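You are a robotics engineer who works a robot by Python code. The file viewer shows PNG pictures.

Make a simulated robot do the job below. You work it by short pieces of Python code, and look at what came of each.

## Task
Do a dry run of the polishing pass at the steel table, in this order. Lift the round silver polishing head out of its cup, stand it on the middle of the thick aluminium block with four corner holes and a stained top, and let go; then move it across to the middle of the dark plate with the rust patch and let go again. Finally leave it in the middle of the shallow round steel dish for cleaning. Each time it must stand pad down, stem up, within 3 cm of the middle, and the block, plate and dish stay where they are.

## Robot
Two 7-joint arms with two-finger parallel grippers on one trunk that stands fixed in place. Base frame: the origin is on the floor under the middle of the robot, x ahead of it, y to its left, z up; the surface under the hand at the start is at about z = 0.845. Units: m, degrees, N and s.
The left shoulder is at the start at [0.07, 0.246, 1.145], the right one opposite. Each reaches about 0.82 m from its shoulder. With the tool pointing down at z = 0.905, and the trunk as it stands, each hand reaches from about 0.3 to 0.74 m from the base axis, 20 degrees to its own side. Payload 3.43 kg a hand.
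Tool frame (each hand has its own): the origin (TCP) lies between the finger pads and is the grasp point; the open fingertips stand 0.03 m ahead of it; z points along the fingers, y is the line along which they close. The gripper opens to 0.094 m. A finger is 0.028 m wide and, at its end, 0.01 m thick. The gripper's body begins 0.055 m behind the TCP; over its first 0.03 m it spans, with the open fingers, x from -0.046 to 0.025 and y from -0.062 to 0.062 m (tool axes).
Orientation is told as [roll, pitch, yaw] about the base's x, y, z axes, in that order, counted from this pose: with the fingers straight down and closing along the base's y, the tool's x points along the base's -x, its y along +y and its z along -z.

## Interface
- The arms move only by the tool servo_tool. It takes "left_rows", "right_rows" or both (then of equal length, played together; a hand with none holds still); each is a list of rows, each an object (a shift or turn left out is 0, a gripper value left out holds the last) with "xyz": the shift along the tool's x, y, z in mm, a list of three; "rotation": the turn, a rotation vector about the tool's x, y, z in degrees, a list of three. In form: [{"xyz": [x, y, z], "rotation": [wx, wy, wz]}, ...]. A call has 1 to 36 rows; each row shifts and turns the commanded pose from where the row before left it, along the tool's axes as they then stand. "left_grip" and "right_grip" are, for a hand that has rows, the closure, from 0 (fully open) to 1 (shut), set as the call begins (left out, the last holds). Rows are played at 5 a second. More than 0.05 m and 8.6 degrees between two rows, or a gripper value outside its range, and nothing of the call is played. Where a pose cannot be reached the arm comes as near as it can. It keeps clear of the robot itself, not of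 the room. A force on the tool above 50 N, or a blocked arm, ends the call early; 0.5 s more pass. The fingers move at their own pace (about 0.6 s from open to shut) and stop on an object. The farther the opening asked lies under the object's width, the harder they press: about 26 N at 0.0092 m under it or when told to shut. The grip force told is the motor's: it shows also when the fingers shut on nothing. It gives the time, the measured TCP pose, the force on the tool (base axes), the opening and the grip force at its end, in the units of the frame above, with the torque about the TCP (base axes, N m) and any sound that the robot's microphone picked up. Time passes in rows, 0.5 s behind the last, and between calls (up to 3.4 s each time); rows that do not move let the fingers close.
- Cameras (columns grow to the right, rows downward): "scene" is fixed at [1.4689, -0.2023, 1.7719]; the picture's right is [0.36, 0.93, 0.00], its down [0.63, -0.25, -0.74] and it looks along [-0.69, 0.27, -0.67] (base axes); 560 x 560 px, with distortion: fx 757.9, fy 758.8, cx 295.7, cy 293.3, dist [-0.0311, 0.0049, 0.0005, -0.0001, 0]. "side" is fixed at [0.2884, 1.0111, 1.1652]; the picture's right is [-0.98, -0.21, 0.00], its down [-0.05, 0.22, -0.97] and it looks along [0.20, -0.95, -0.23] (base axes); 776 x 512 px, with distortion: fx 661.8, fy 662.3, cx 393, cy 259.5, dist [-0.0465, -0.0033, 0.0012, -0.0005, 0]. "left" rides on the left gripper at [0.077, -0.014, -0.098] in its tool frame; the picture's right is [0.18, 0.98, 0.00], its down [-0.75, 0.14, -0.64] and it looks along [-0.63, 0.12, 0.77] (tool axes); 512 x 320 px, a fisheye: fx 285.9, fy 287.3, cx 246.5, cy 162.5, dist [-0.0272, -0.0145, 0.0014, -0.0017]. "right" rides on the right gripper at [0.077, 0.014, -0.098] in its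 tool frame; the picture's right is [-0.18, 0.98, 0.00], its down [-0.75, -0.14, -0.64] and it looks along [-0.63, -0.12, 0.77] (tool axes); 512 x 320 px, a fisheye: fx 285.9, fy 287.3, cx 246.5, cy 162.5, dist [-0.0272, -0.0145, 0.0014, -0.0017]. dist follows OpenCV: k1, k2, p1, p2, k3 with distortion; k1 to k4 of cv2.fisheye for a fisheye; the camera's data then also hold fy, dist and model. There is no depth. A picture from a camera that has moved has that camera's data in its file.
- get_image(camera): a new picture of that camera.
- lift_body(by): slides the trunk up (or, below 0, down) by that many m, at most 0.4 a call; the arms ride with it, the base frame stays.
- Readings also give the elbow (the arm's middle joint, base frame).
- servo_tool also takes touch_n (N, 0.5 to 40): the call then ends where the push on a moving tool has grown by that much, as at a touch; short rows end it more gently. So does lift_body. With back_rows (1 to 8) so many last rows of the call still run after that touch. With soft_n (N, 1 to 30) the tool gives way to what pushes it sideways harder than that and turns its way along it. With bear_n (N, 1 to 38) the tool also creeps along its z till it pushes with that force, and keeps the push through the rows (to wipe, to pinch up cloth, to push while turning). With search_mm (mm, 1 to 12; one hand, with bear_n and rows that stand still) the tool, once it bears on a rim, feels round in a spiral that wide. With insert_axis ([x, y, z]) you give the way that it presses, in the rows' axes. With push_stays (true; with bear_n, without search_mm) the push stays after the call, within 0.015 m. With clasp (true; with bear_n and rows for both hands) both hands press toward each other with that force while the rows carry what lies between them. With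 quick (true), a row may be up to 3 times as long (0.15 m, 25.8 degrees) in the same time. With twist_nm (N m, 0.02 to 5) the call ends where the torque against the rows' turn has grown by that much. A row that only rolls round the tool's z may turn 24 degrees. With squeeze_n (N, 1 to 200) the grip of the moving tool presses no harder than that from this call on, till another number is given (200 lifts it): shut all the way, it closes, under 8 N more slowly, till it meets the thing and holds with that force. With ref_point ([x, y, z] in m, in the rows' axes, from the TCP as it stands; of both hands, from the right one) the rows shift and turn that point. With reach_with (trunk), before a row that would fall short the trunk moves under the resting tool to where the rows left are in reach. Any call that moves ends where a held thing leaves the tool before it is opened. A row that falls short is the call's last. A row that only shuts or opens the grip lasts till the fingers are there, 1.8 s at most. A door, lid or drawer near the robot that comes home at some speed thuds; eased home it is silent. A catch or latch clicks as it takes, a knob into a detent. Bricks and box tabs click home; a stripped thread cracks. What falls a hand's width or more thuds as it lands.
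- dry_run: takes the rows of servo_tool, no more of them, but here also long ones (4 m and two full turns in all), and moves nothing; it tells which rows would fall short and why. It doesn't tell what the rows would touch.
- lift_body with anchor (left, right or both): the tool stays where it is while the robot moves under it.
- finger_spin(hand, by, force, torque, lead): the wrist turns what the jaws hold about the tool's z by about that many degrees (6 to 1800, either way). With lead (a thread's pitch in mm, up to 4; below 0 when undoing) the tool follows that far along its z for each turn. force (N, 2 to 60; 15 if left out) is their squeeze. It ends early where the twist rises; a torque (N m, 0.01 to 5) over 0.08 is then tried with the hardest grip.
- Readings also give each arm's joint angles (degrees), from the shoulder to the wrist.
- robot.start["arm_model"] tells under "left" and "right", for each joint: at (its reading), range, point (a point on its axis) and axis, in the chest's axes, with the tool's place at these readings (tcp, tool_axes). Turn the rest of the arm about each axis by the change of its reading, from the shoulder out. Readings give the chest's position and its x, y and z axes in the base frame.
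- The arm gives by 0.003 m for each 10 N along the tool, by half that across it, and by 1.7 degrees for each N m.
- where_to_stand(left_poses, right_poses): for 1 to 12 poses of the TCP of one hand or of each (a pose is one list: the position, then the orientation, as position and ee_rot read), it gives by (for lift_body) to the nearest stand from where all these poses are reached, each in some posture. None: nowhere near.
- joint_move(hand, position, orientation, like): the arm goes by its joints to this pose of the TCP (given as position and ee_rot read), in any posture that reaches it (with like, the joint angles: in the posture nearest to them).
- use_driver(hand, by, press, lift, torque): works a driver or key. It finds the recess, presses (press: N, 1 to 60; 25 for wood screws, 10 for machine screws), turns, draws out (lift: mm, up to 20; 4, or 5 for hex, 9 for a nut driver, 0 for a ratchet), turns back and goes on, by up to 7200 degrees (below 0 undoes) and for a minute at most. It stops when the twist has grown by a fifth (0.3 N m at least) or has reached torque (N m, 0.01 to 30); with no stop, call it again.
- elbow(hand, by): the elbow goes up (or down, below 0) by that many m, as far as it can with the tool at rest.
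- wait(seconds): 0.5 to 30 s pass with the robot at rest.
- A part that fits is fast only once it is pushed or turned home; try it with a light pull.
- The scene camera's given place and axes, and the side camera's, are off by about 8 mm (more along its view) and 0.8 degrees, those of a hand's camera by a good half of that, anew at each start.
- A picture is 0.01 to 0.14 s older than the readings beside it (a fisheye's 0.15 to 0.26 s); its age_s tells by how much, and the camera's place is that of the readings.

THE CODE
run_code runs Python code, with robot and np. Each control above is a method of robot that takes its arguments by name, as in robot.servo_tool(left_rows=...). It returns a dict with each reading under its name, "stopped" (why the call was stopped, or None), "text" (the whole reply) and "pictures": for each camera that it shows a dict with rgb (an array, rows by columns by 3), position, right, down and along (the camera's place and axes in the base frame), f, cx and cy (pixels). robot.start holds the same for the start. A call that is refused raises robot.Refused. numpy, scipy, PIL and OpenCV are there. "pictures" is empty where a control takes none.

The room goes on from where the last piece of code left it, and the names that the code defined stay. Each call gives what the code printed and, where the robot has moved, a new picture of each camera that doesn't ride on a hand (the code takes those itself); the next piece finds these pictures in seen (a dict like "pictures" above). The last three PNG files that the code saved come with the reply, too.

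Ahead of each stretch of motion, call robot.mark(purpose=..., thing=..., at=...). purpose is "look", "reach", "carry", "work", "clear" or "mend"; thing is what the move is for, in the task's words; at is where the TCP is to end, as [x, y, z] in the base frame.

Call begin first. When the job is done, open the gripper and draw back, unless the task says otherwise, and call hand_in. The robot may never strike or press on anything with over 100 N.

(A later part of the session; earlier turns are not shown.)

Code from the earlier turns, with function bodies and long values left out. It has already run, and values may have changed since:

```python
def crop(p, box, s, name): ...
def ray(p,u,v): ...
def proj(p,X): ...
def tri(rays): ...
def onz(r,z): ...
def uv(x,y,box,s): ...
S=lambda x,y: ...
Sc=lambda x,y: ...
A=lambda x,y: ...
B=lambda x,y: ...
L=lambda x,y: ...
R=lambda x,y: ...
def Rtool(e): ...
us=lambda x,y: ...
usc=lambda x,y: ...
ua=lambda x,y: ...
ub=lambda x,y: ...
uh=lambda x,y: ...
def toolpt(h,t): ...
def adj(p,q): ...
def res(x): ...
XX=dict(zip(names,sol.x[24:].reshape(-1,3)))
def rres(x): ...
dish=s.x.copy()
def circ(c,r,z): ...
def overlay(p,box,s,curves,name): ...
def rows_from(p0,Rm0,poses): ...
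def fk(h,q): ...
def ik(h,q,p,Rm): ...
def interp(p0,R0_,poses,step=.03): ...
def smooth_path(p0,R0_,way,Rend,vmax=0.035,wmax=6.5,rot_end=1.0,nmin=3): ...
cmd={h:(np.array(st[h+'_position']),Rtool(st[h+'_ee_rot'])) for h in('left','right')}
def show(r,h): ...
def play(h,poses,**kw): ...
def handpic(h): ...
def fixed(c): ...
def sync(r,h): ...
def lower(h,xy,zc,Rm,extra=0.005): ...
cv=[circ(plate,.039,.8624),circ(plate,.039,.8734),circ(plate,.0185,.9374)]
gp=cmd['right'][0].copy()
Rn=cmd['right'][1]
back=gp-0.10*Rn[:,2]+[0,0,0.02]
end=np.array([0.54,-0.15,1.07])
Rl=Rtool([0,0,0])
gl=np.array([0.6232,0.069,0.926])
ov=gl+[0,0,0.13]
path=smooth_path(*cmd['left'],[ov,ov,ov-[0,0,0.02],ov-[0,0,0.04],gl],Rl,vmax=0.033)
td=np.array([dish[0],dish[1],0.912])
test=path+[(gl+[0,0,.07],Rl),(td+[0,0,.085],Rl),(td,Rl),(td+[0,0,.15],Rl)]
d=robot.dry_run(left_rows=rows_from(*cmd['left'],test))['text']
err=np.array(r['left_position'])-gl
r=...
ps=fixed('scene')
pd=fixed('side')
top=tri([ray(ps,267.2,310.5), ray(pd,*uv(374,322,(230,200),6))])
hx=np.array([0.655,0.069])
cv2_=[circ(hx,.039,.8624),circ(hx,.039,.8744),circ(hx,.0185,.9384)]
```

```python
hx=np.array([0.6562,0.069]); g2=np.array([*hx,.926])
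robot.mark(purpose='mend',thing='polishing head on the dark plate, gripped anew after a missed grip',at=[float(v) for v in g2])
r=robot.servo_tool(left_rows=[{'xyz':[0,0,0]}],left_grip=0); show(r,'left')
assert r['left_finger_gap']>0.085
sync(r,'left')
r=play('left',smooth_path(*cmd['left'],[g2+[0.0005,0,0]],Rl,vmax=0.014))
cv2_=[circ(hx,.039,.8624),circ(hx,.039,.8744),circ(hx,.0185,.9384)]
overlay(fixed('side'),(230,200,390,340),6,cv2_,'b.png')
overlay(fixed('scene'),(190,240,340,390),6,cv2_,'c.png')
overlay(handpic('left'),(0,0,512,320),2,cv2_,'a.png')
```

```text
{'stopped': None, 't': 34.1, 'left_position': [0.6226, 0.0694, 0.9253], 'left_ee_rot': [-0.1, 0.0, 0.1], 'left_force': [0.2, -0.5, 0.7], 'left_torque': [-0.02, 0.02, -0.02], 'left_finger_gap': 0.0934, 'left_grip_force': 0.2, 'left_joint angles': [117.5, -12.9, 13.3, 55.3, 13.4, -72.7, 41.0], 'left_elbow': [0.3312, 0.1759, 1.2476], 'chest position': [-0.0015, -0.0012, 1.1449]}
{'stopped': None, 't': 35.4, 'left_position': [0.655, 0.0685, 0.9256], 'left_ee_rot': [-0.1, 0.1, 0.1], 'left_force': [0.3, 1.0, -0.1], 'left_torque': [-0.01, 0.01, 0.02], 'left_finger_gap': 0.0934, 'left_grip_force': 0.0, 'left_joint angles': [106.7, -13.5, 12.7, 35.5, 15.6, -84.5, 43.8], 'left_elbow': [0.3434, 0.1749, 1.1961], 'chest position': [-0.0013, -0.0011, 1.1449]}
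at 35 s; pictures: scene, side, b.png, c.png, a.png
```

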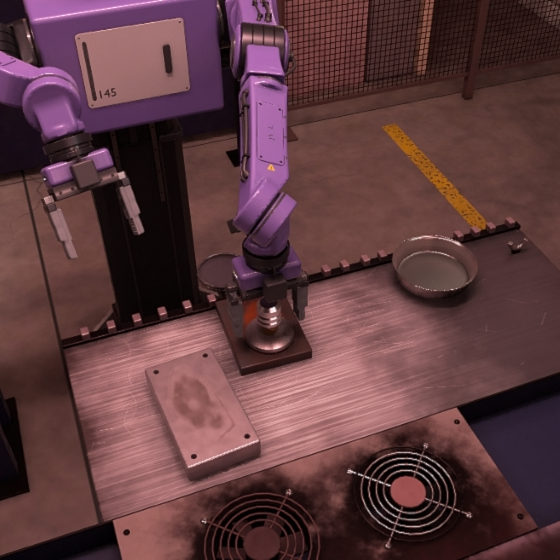

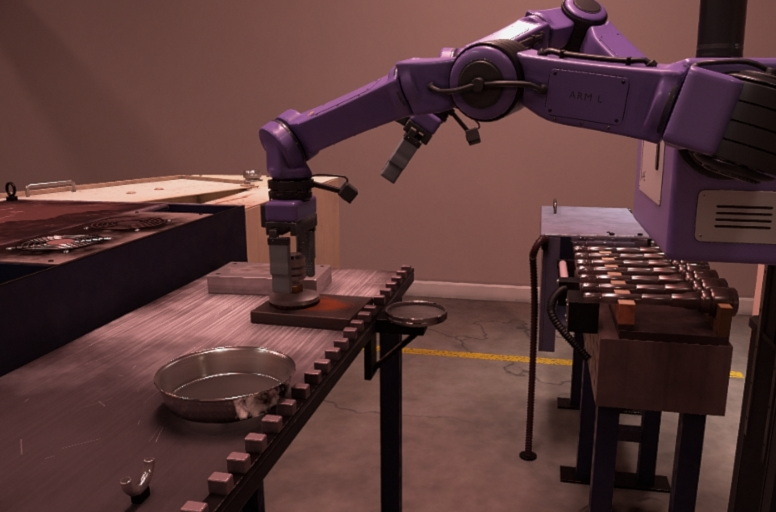

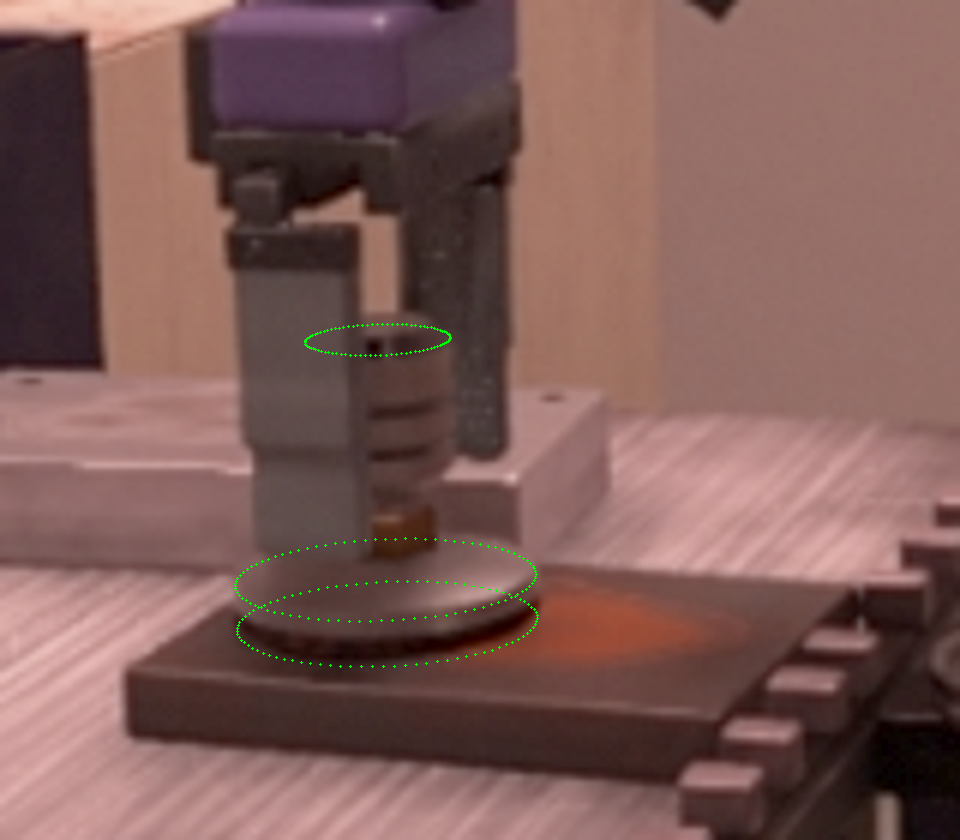

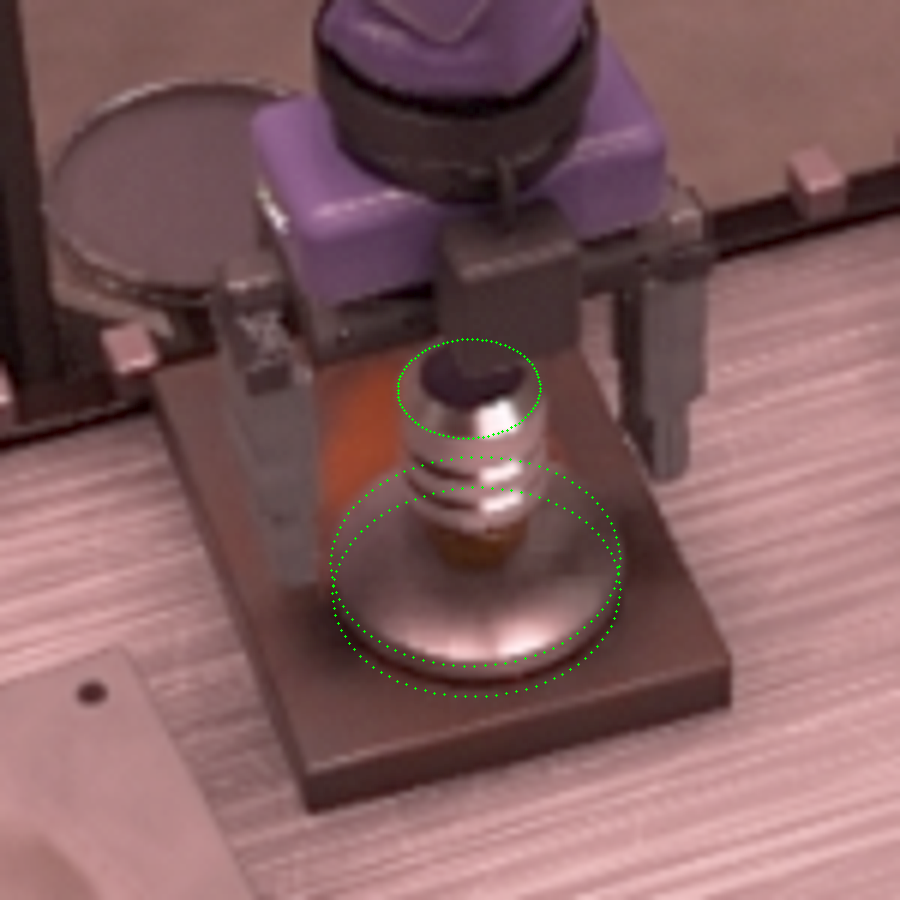

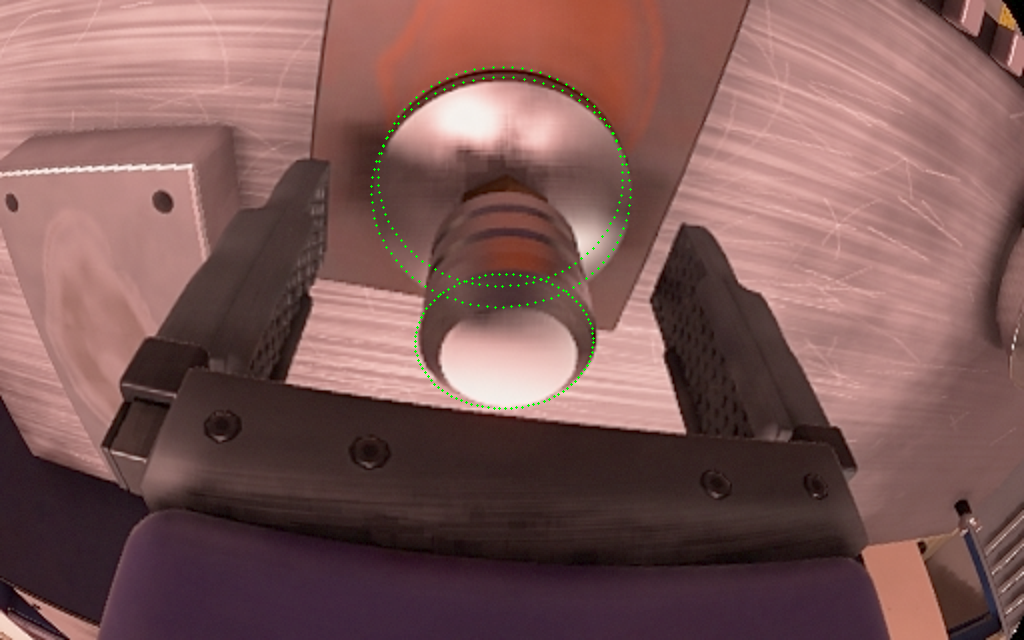

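```python
r=robot.servo_tool(left_rows=[{'xyz':[0,0,0]}],left_grip=1,squeeze_n=20); show(r,'left')
overlay(fixed('side'),(230,200,390,340),6,cv2_,'b.png')
overlay(handpic('left'),(0,0,512,320),2,cv2_,'a.png')
```

```text
{'stopped': None, 't': 38.1, 'left_position': [0.6565, 0.0685, 0.9258], 'left_ee_rot': [-0.1, 0.1, 0.1], 'left_force': [0.0, 0.4, 0.5], 'left_torque': [-0.04, -0.01, 0.02], 'left_finger_gap': 0.0375, 'left_grip_force': 17.7, 'left_joint angles': [106.2, -13.5, 12.7, 34.7, 15.7, -85.0, 44.0], 'left_elbow': [0.3469, 0.1683, 1.1947], 'chest position': [-0.0012, -0.0011, 1.1449]}
at 38 s; pictures: scene, side, b.png, a.png
```

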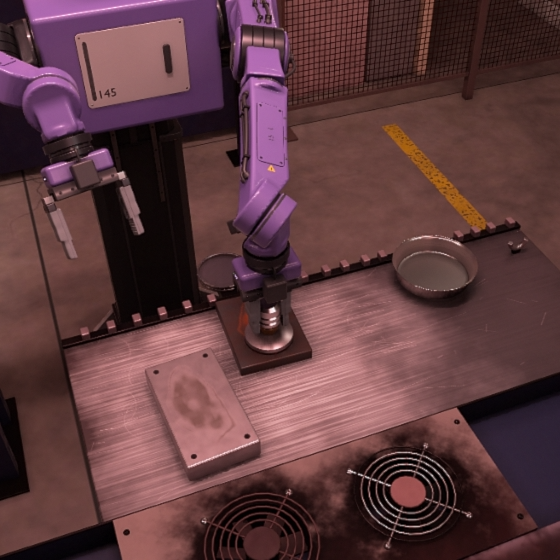

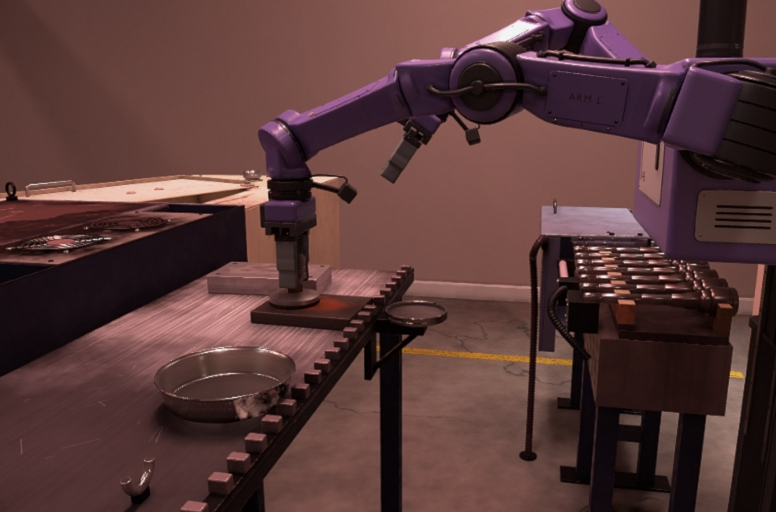

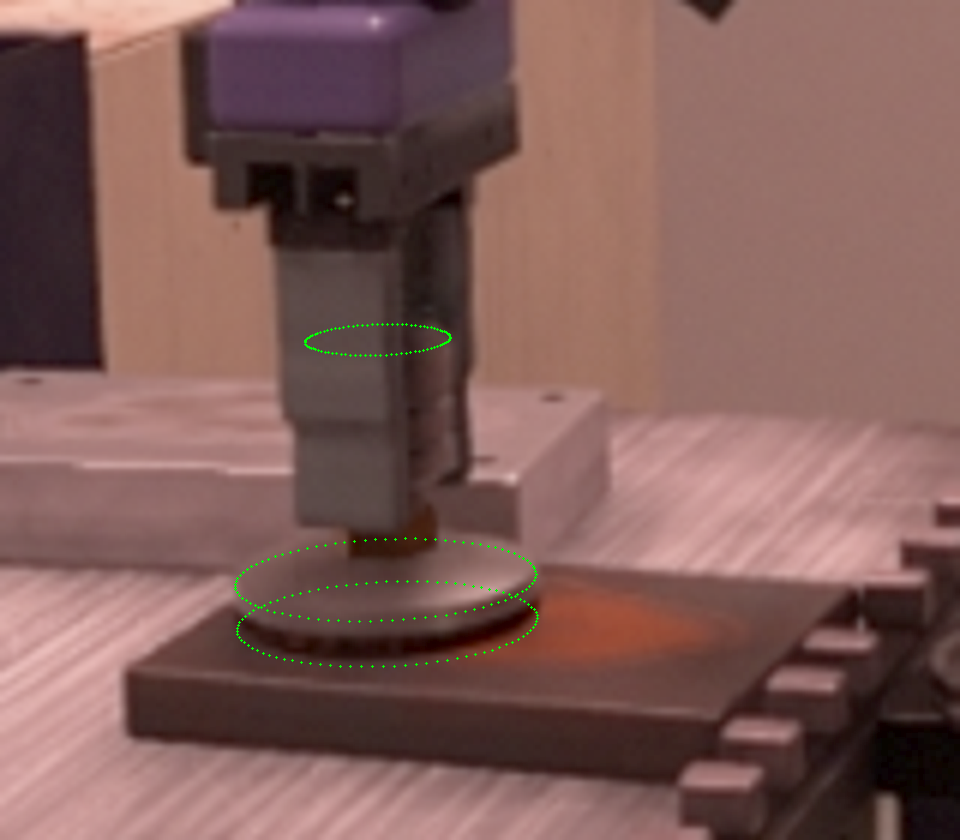

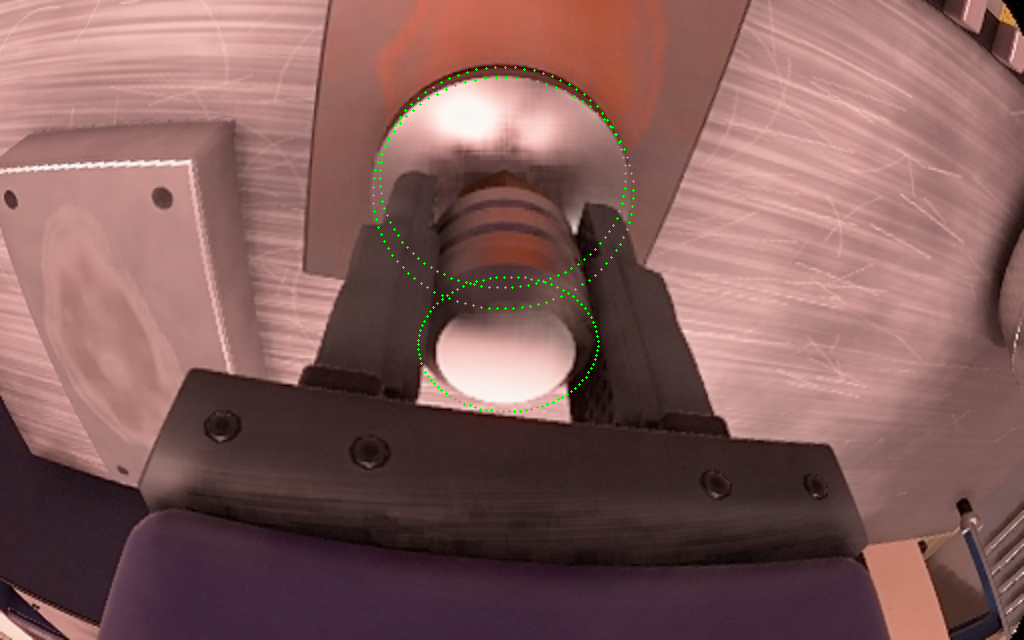

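```python
sync(r,'left'); gp=cmd['left'][0].copy()
td=np.array([dish[0],dish[1],0.932])
up=gp+[-0.002,0,0.075]; ov=np.array([td[0],td[1],1.012])
path=smooth_path(*cmd['left'],[up,up,ov,ov,ov,td],Rl,vmax=0.03)
print(np.array([p for p,_ in path]).round(3))
d=robot.dry_run(left_rows=rows_from(*cmd['left'],path))['text']; print(d)
assert 'every row' in d
robot.mark(purpose='carry',thing='polishing head to the shallow round steel dish',at=[float(td[0]),float(td[1]),0.911])
r=play('left',path)
pc=np.array(r['left_position'])
cv3=[circ(dish,dish[3],dish[2]),circ(pc,.039,pc[2]-0.051)]
overlay(fixed('side'),(140,280,320,440),5,cv3,'b.png')
overlay(fixed('scene'),(370,180,500,320),6,cv3,'c.png')
overlay(handpic('left'),(0,0,512,320),2,cv3,'a.png')
```

```text
[[0.656 0.069 0.928]
 [0.656 0.069 0.936]
 [0.656 0.069 0.948]
 [0.655 0.074 0.962]
 [0.653 0.088 0.976]
 [0.65  0.107 0.985]
 [0.646 0.131 0.991]
 [0.643 0.156 0.995]
 [0.639 0.184 0.999]
 [0.635 0.212 1.002]
 [0.631 0.241 1.004]
 [0.627 0.27  1.005]
 [0.623 0.298 1.006]
 [0.619 0.326 1.006]
 [0.615 0.352 1.005]
 [0.612 0.376 1.001]
 [0.609 0.393 0.988]
 [0.609 0.396 0.969]
 [0.609 0.397 0.954]
 [0.609 0.397 0.942]
 [0.609 0.397 0.935]
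 [0.609 0.397 0.932]]
every row is in reach
{'stopped': None, 't': 43.1, 'left_position': [0.6097, 0.3969, 0.9346], 'left_ee_rot': [0.4, 0.1, 0.1], 'left_force': [0.5, -0.6, -3.7], 'left_torque': [0.04, 0.02, -0.02], 'left_finger_gap': 0.0374, 'left_grip_force': 17.6, 'left_joint angles': [124.3, 19.8, 1.4, 64.7, 4.3, -69.1, 10.8], 'left_elbow': [0.3107, 0.3426, 1.2729], 'chest position': [-0.0009, -0.0006, 1.1449]}
at 43 s; pictures: scene, side, b.png, c.png, a.png
```

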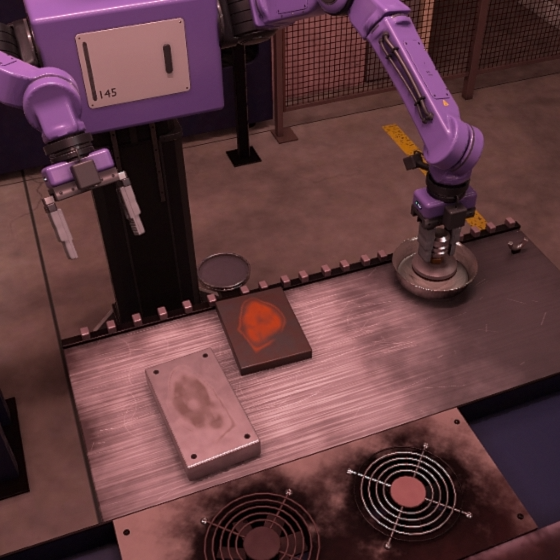

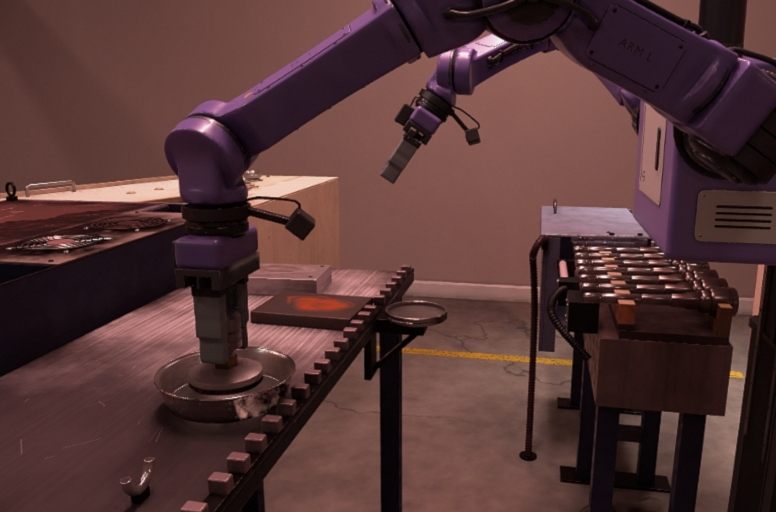

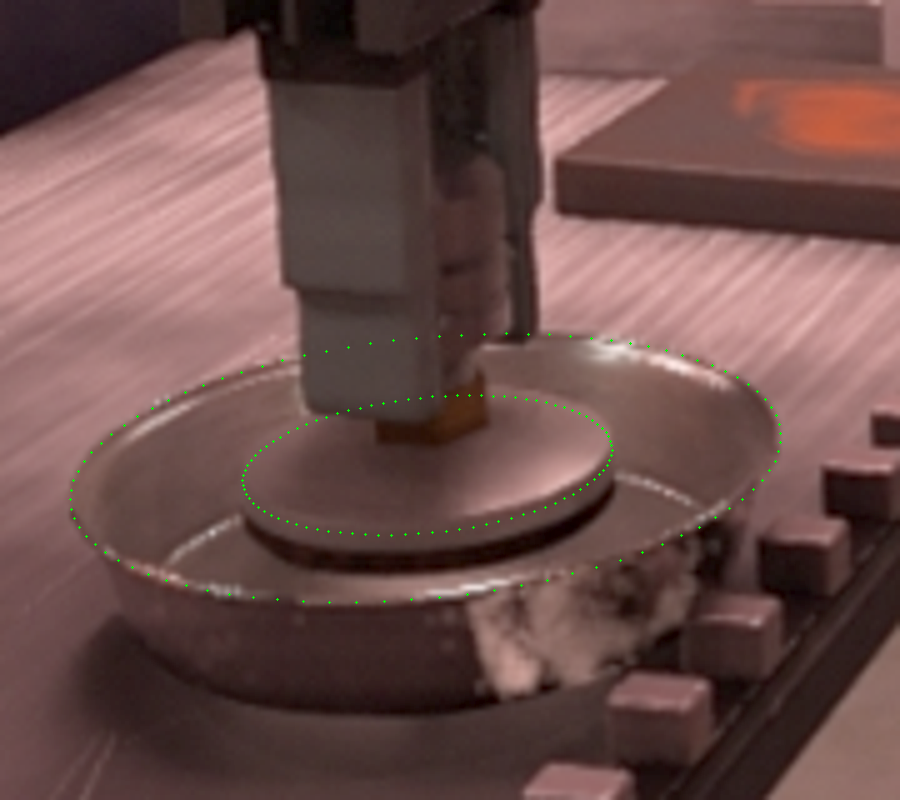

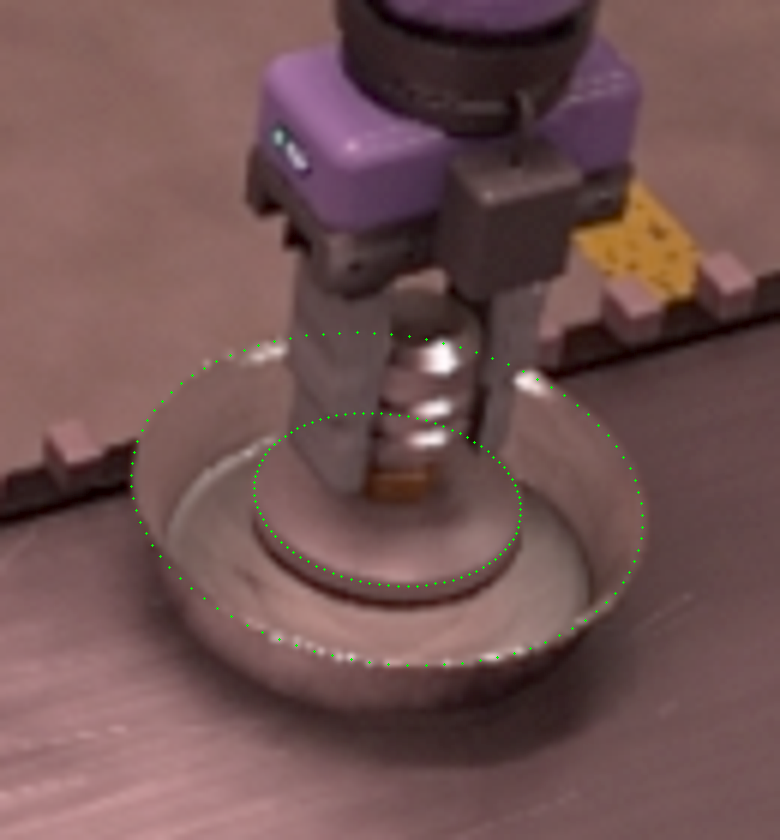

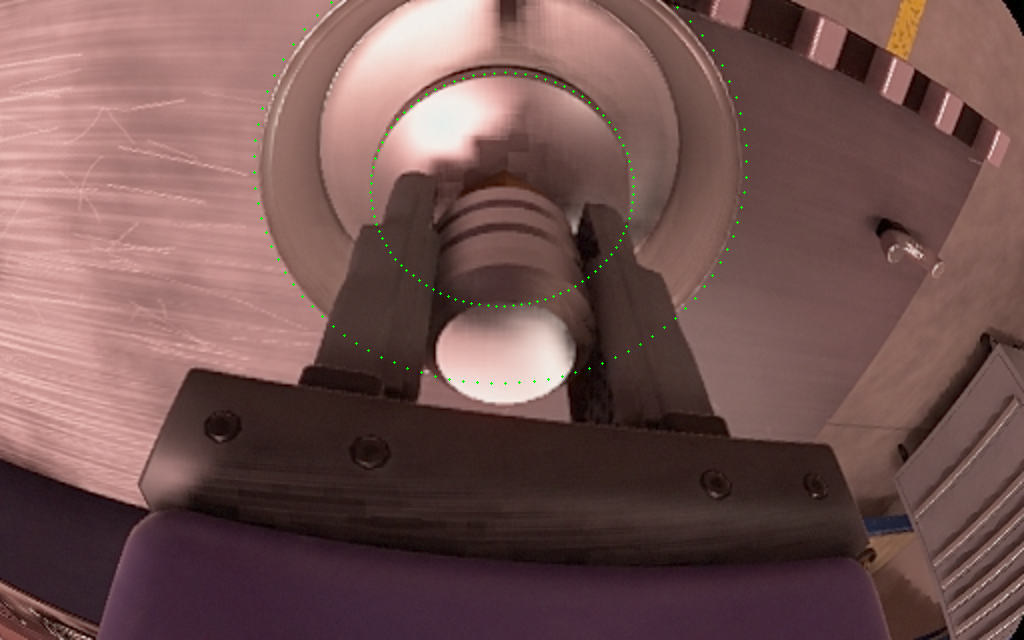

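```python
sync(r,'left')
r=play('left',lower('left',dish[:2],0.916,Rl,extra=0.013),touch_n=4.0)
pc=np.array(r['left_position'])
cv3=[circ(dish,dish[3],dish[2]),circ(dish,.039,pc[2]-0.051)]
overlay(fixed('side'),(140,280,320,440),5,cv3,'b.png')
overlay(fixed('scene'),(370,180,500,320),6,cv3,'c.png')
```

```text
{'stopped': "stopped in row 7 (left hand): the force on the tool changed by as much as was asked; the commanded pose now lies on the row's line, as far along as the tool got", 't': 45.1, 'left_position': [0.6111, 0.3964, 0.9192], 'left_ee_rot': [0.0, 0.0, -0.4], 'left_force': [-0.1, -0.4, -3.2], 'left_torque': [-0.01, 0.04, -0.02], 'left_finger_gap': 0.0374, 'left_grip_force': 17.9, 'left_joint angles': [122.2, 20.1, 1.9, 63.8, 4.3, -67.8, 9.7], 'left_elbow': [0.3166, 0.3464, 1.2635], 'chest position': [-0.001, -0.0006, 1.1449]}
at 45 s; pictures: scene, side, b.png, c.png
```

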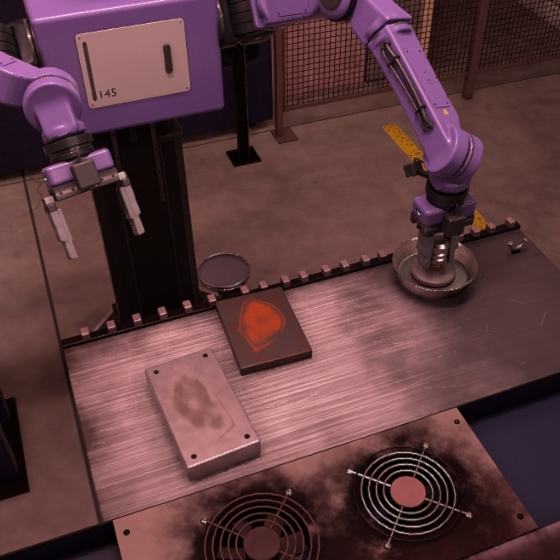

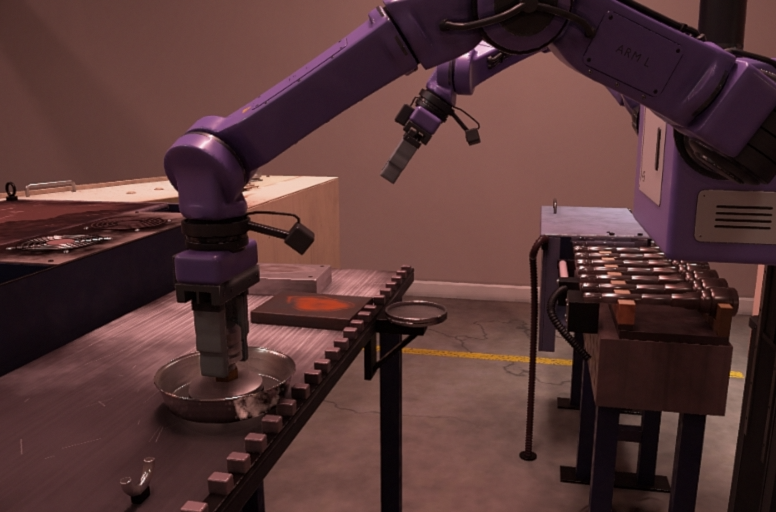

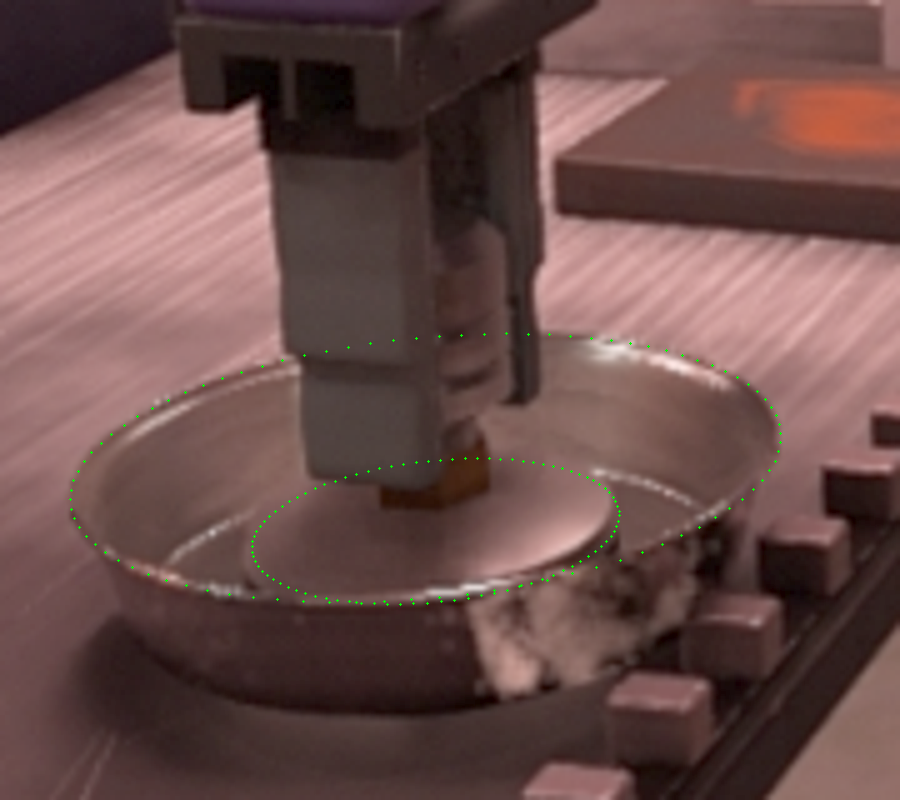

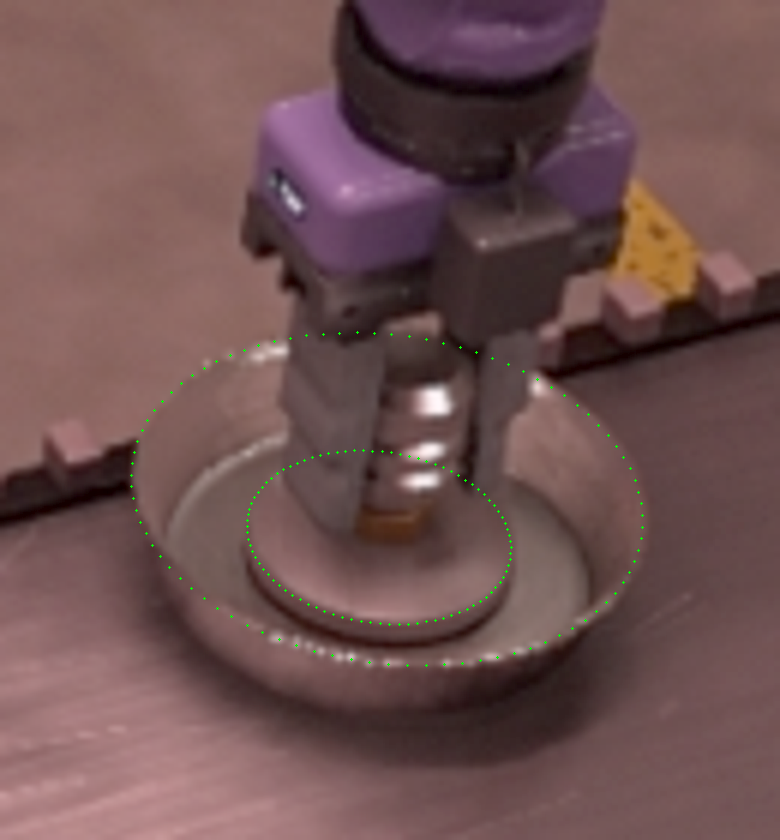

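```python
sync(r,'left'); gp=cmd['left'][0].copy()
end=np.array([0.55,0.36,1.07])
robot.mark(purpose='clear',thing='let go of the polishing head in the steel dish',at=[float(v) for v in end])
r=robot.servo_tool(left_rows=[{'xyz':[0,0,0]}],left_grip=0); show(r,'left')
assert r['left_finger_gap']>0.085
up=gp+[0,0,0.11]
r=play('left',smooth_path(*cmd['left'],[up,up,up,end],Rl,vmax=0.035))
cv3=[circ(dish,dish[3],dish[2]),circ(dish,.039,0.868),circ(dish,.0185,0.931),np.array([XX[k] for k in('h1','h2','h3','h4','p1','p2','p3','p4')])]
overlay(fixed('side'),(140,240,400,440),4,cv3,'b.png')
overlay(fixed('scene'),(130,200,540,490),3,cv3,'c.png')
overlay(handpic('left'),(0,0,512,320),2,cv3,'a.png')
```

```text
{'stopped': None, 't': 46.3, 'left_position': [0.6106, 0.3961, 0.9192], 'left_ee_rot': [0.0, -0.1, -0.4], 'left_force': [-0.2, 1.1, -0.1], 'left_torque': [-0.01, 0.03, -0.02], 'left_finger_gap': 0.0936, 'left_grip_force': 0.1, 'left_joint angles': [122.3, 20.2, 1.8, 64.0, 4.2, -67.6, 9.6], 'left_elbow': [0.314, 0.3456, 1.2659], 'chest position': [-0.0013, -0.0009, 1.1449]}
{'stopped': None, 't': 49.5, 'left_position': [0.5481, 0.3602, 1.069], 'left_ee_rot': [0.0, -0.5, 0.1], 'left_force': [0.4, -0.2, 0.7], 'left_torque': [0.02, -0.01, 0.03], 'left_finger_gap': 0.0936, 'left_grip_force': 0.1, 'left_joint angles': [150.8, 16.9, -2.0, 84.4, 6.7, -76.9, 17.8], 'left_elbow': [0.2301, 0.332, 1.3711], 'chest position': [-0.0014, -0.001, 1.1449]}
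at 50 s; pictures: scene, side, b.png, c.png, a.png
```

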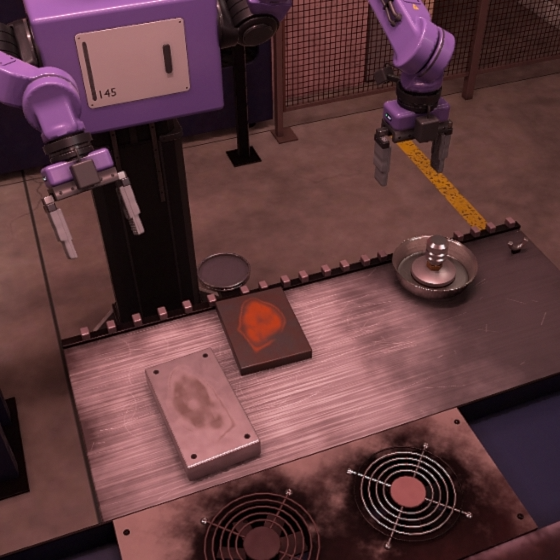

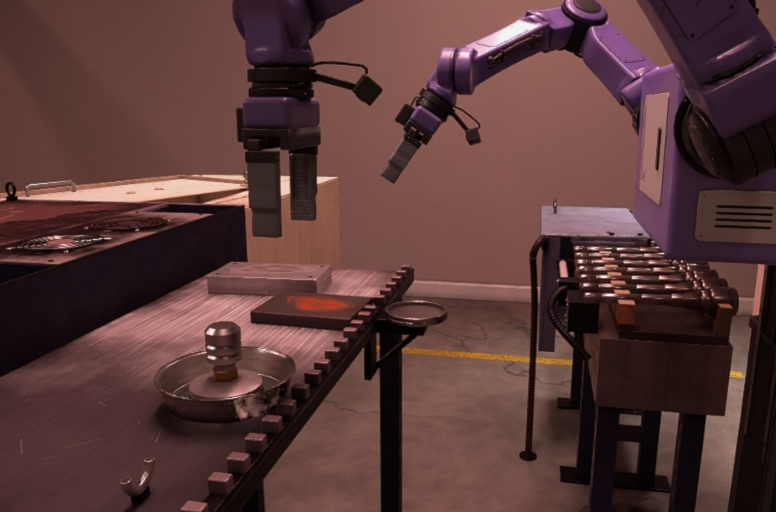

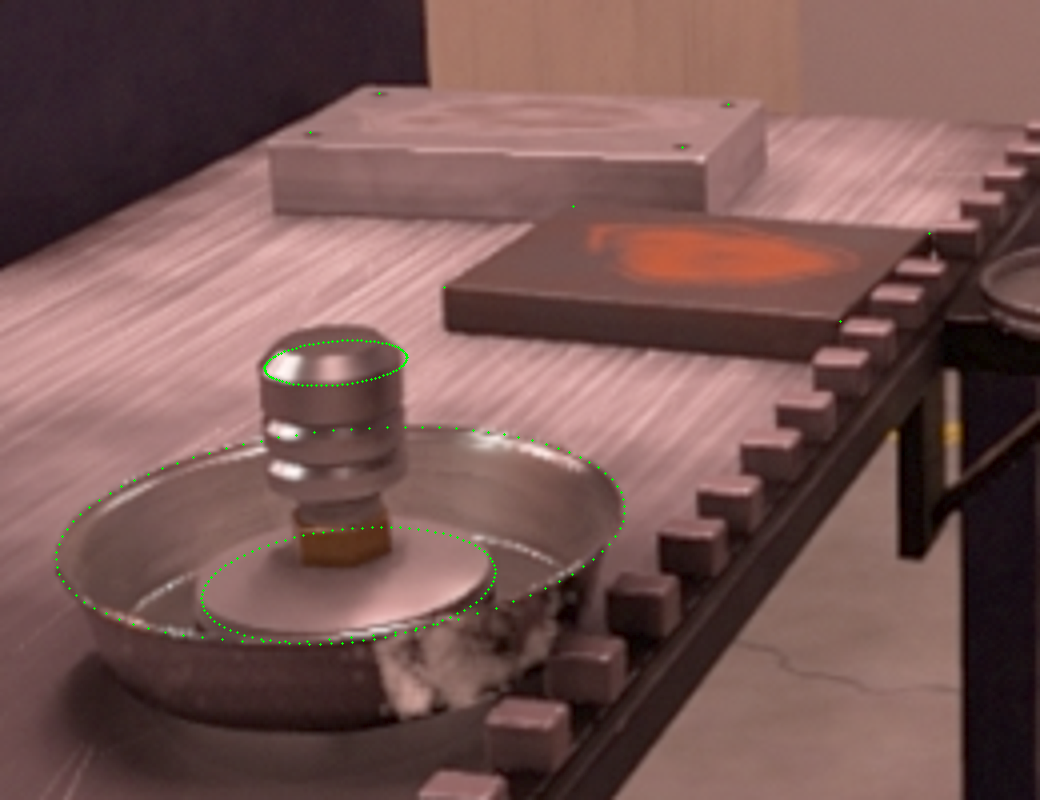

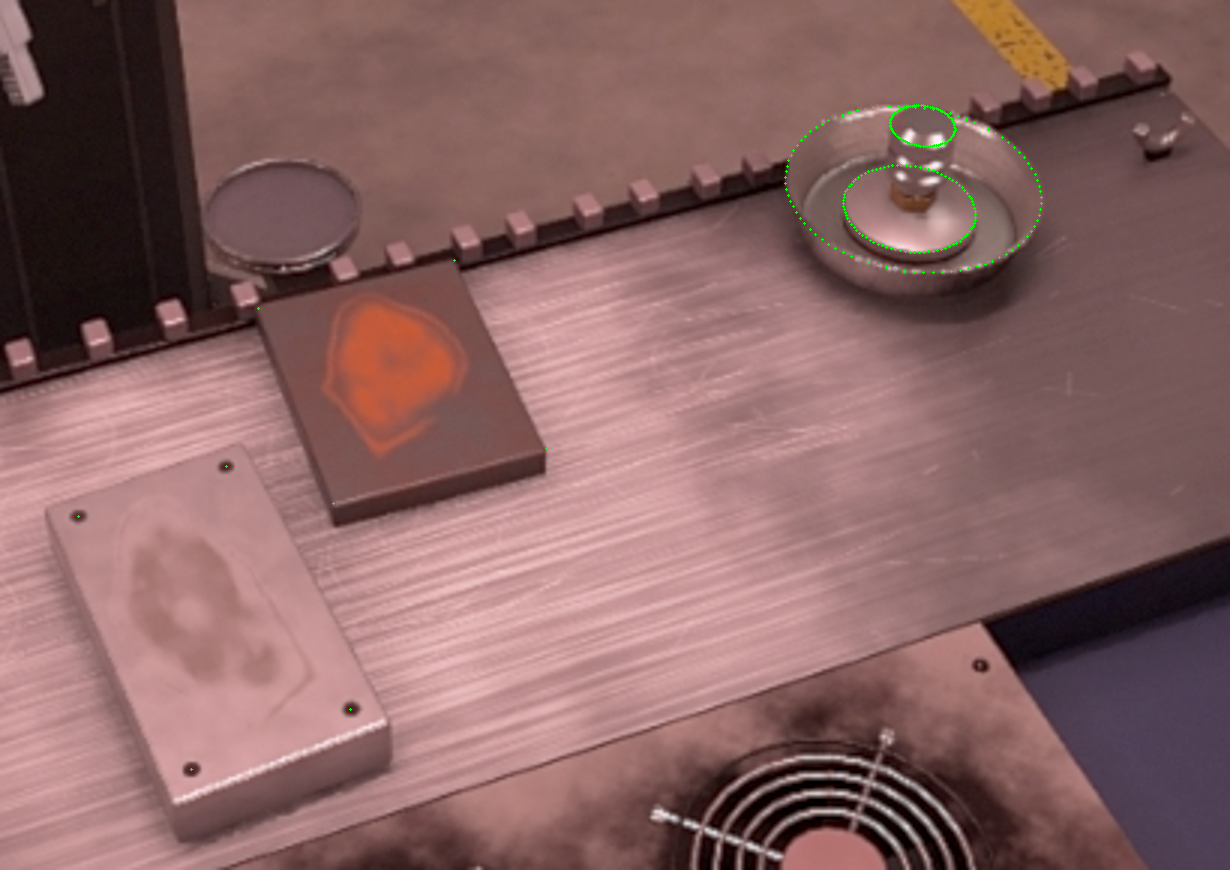

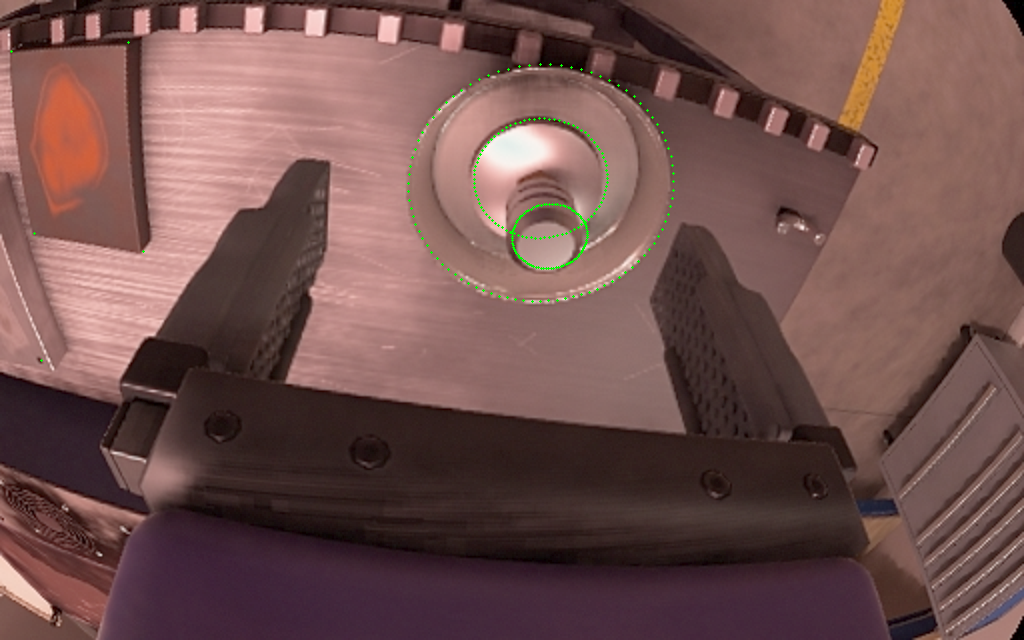

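Request:
hand_in()

```text
Handed in.
```

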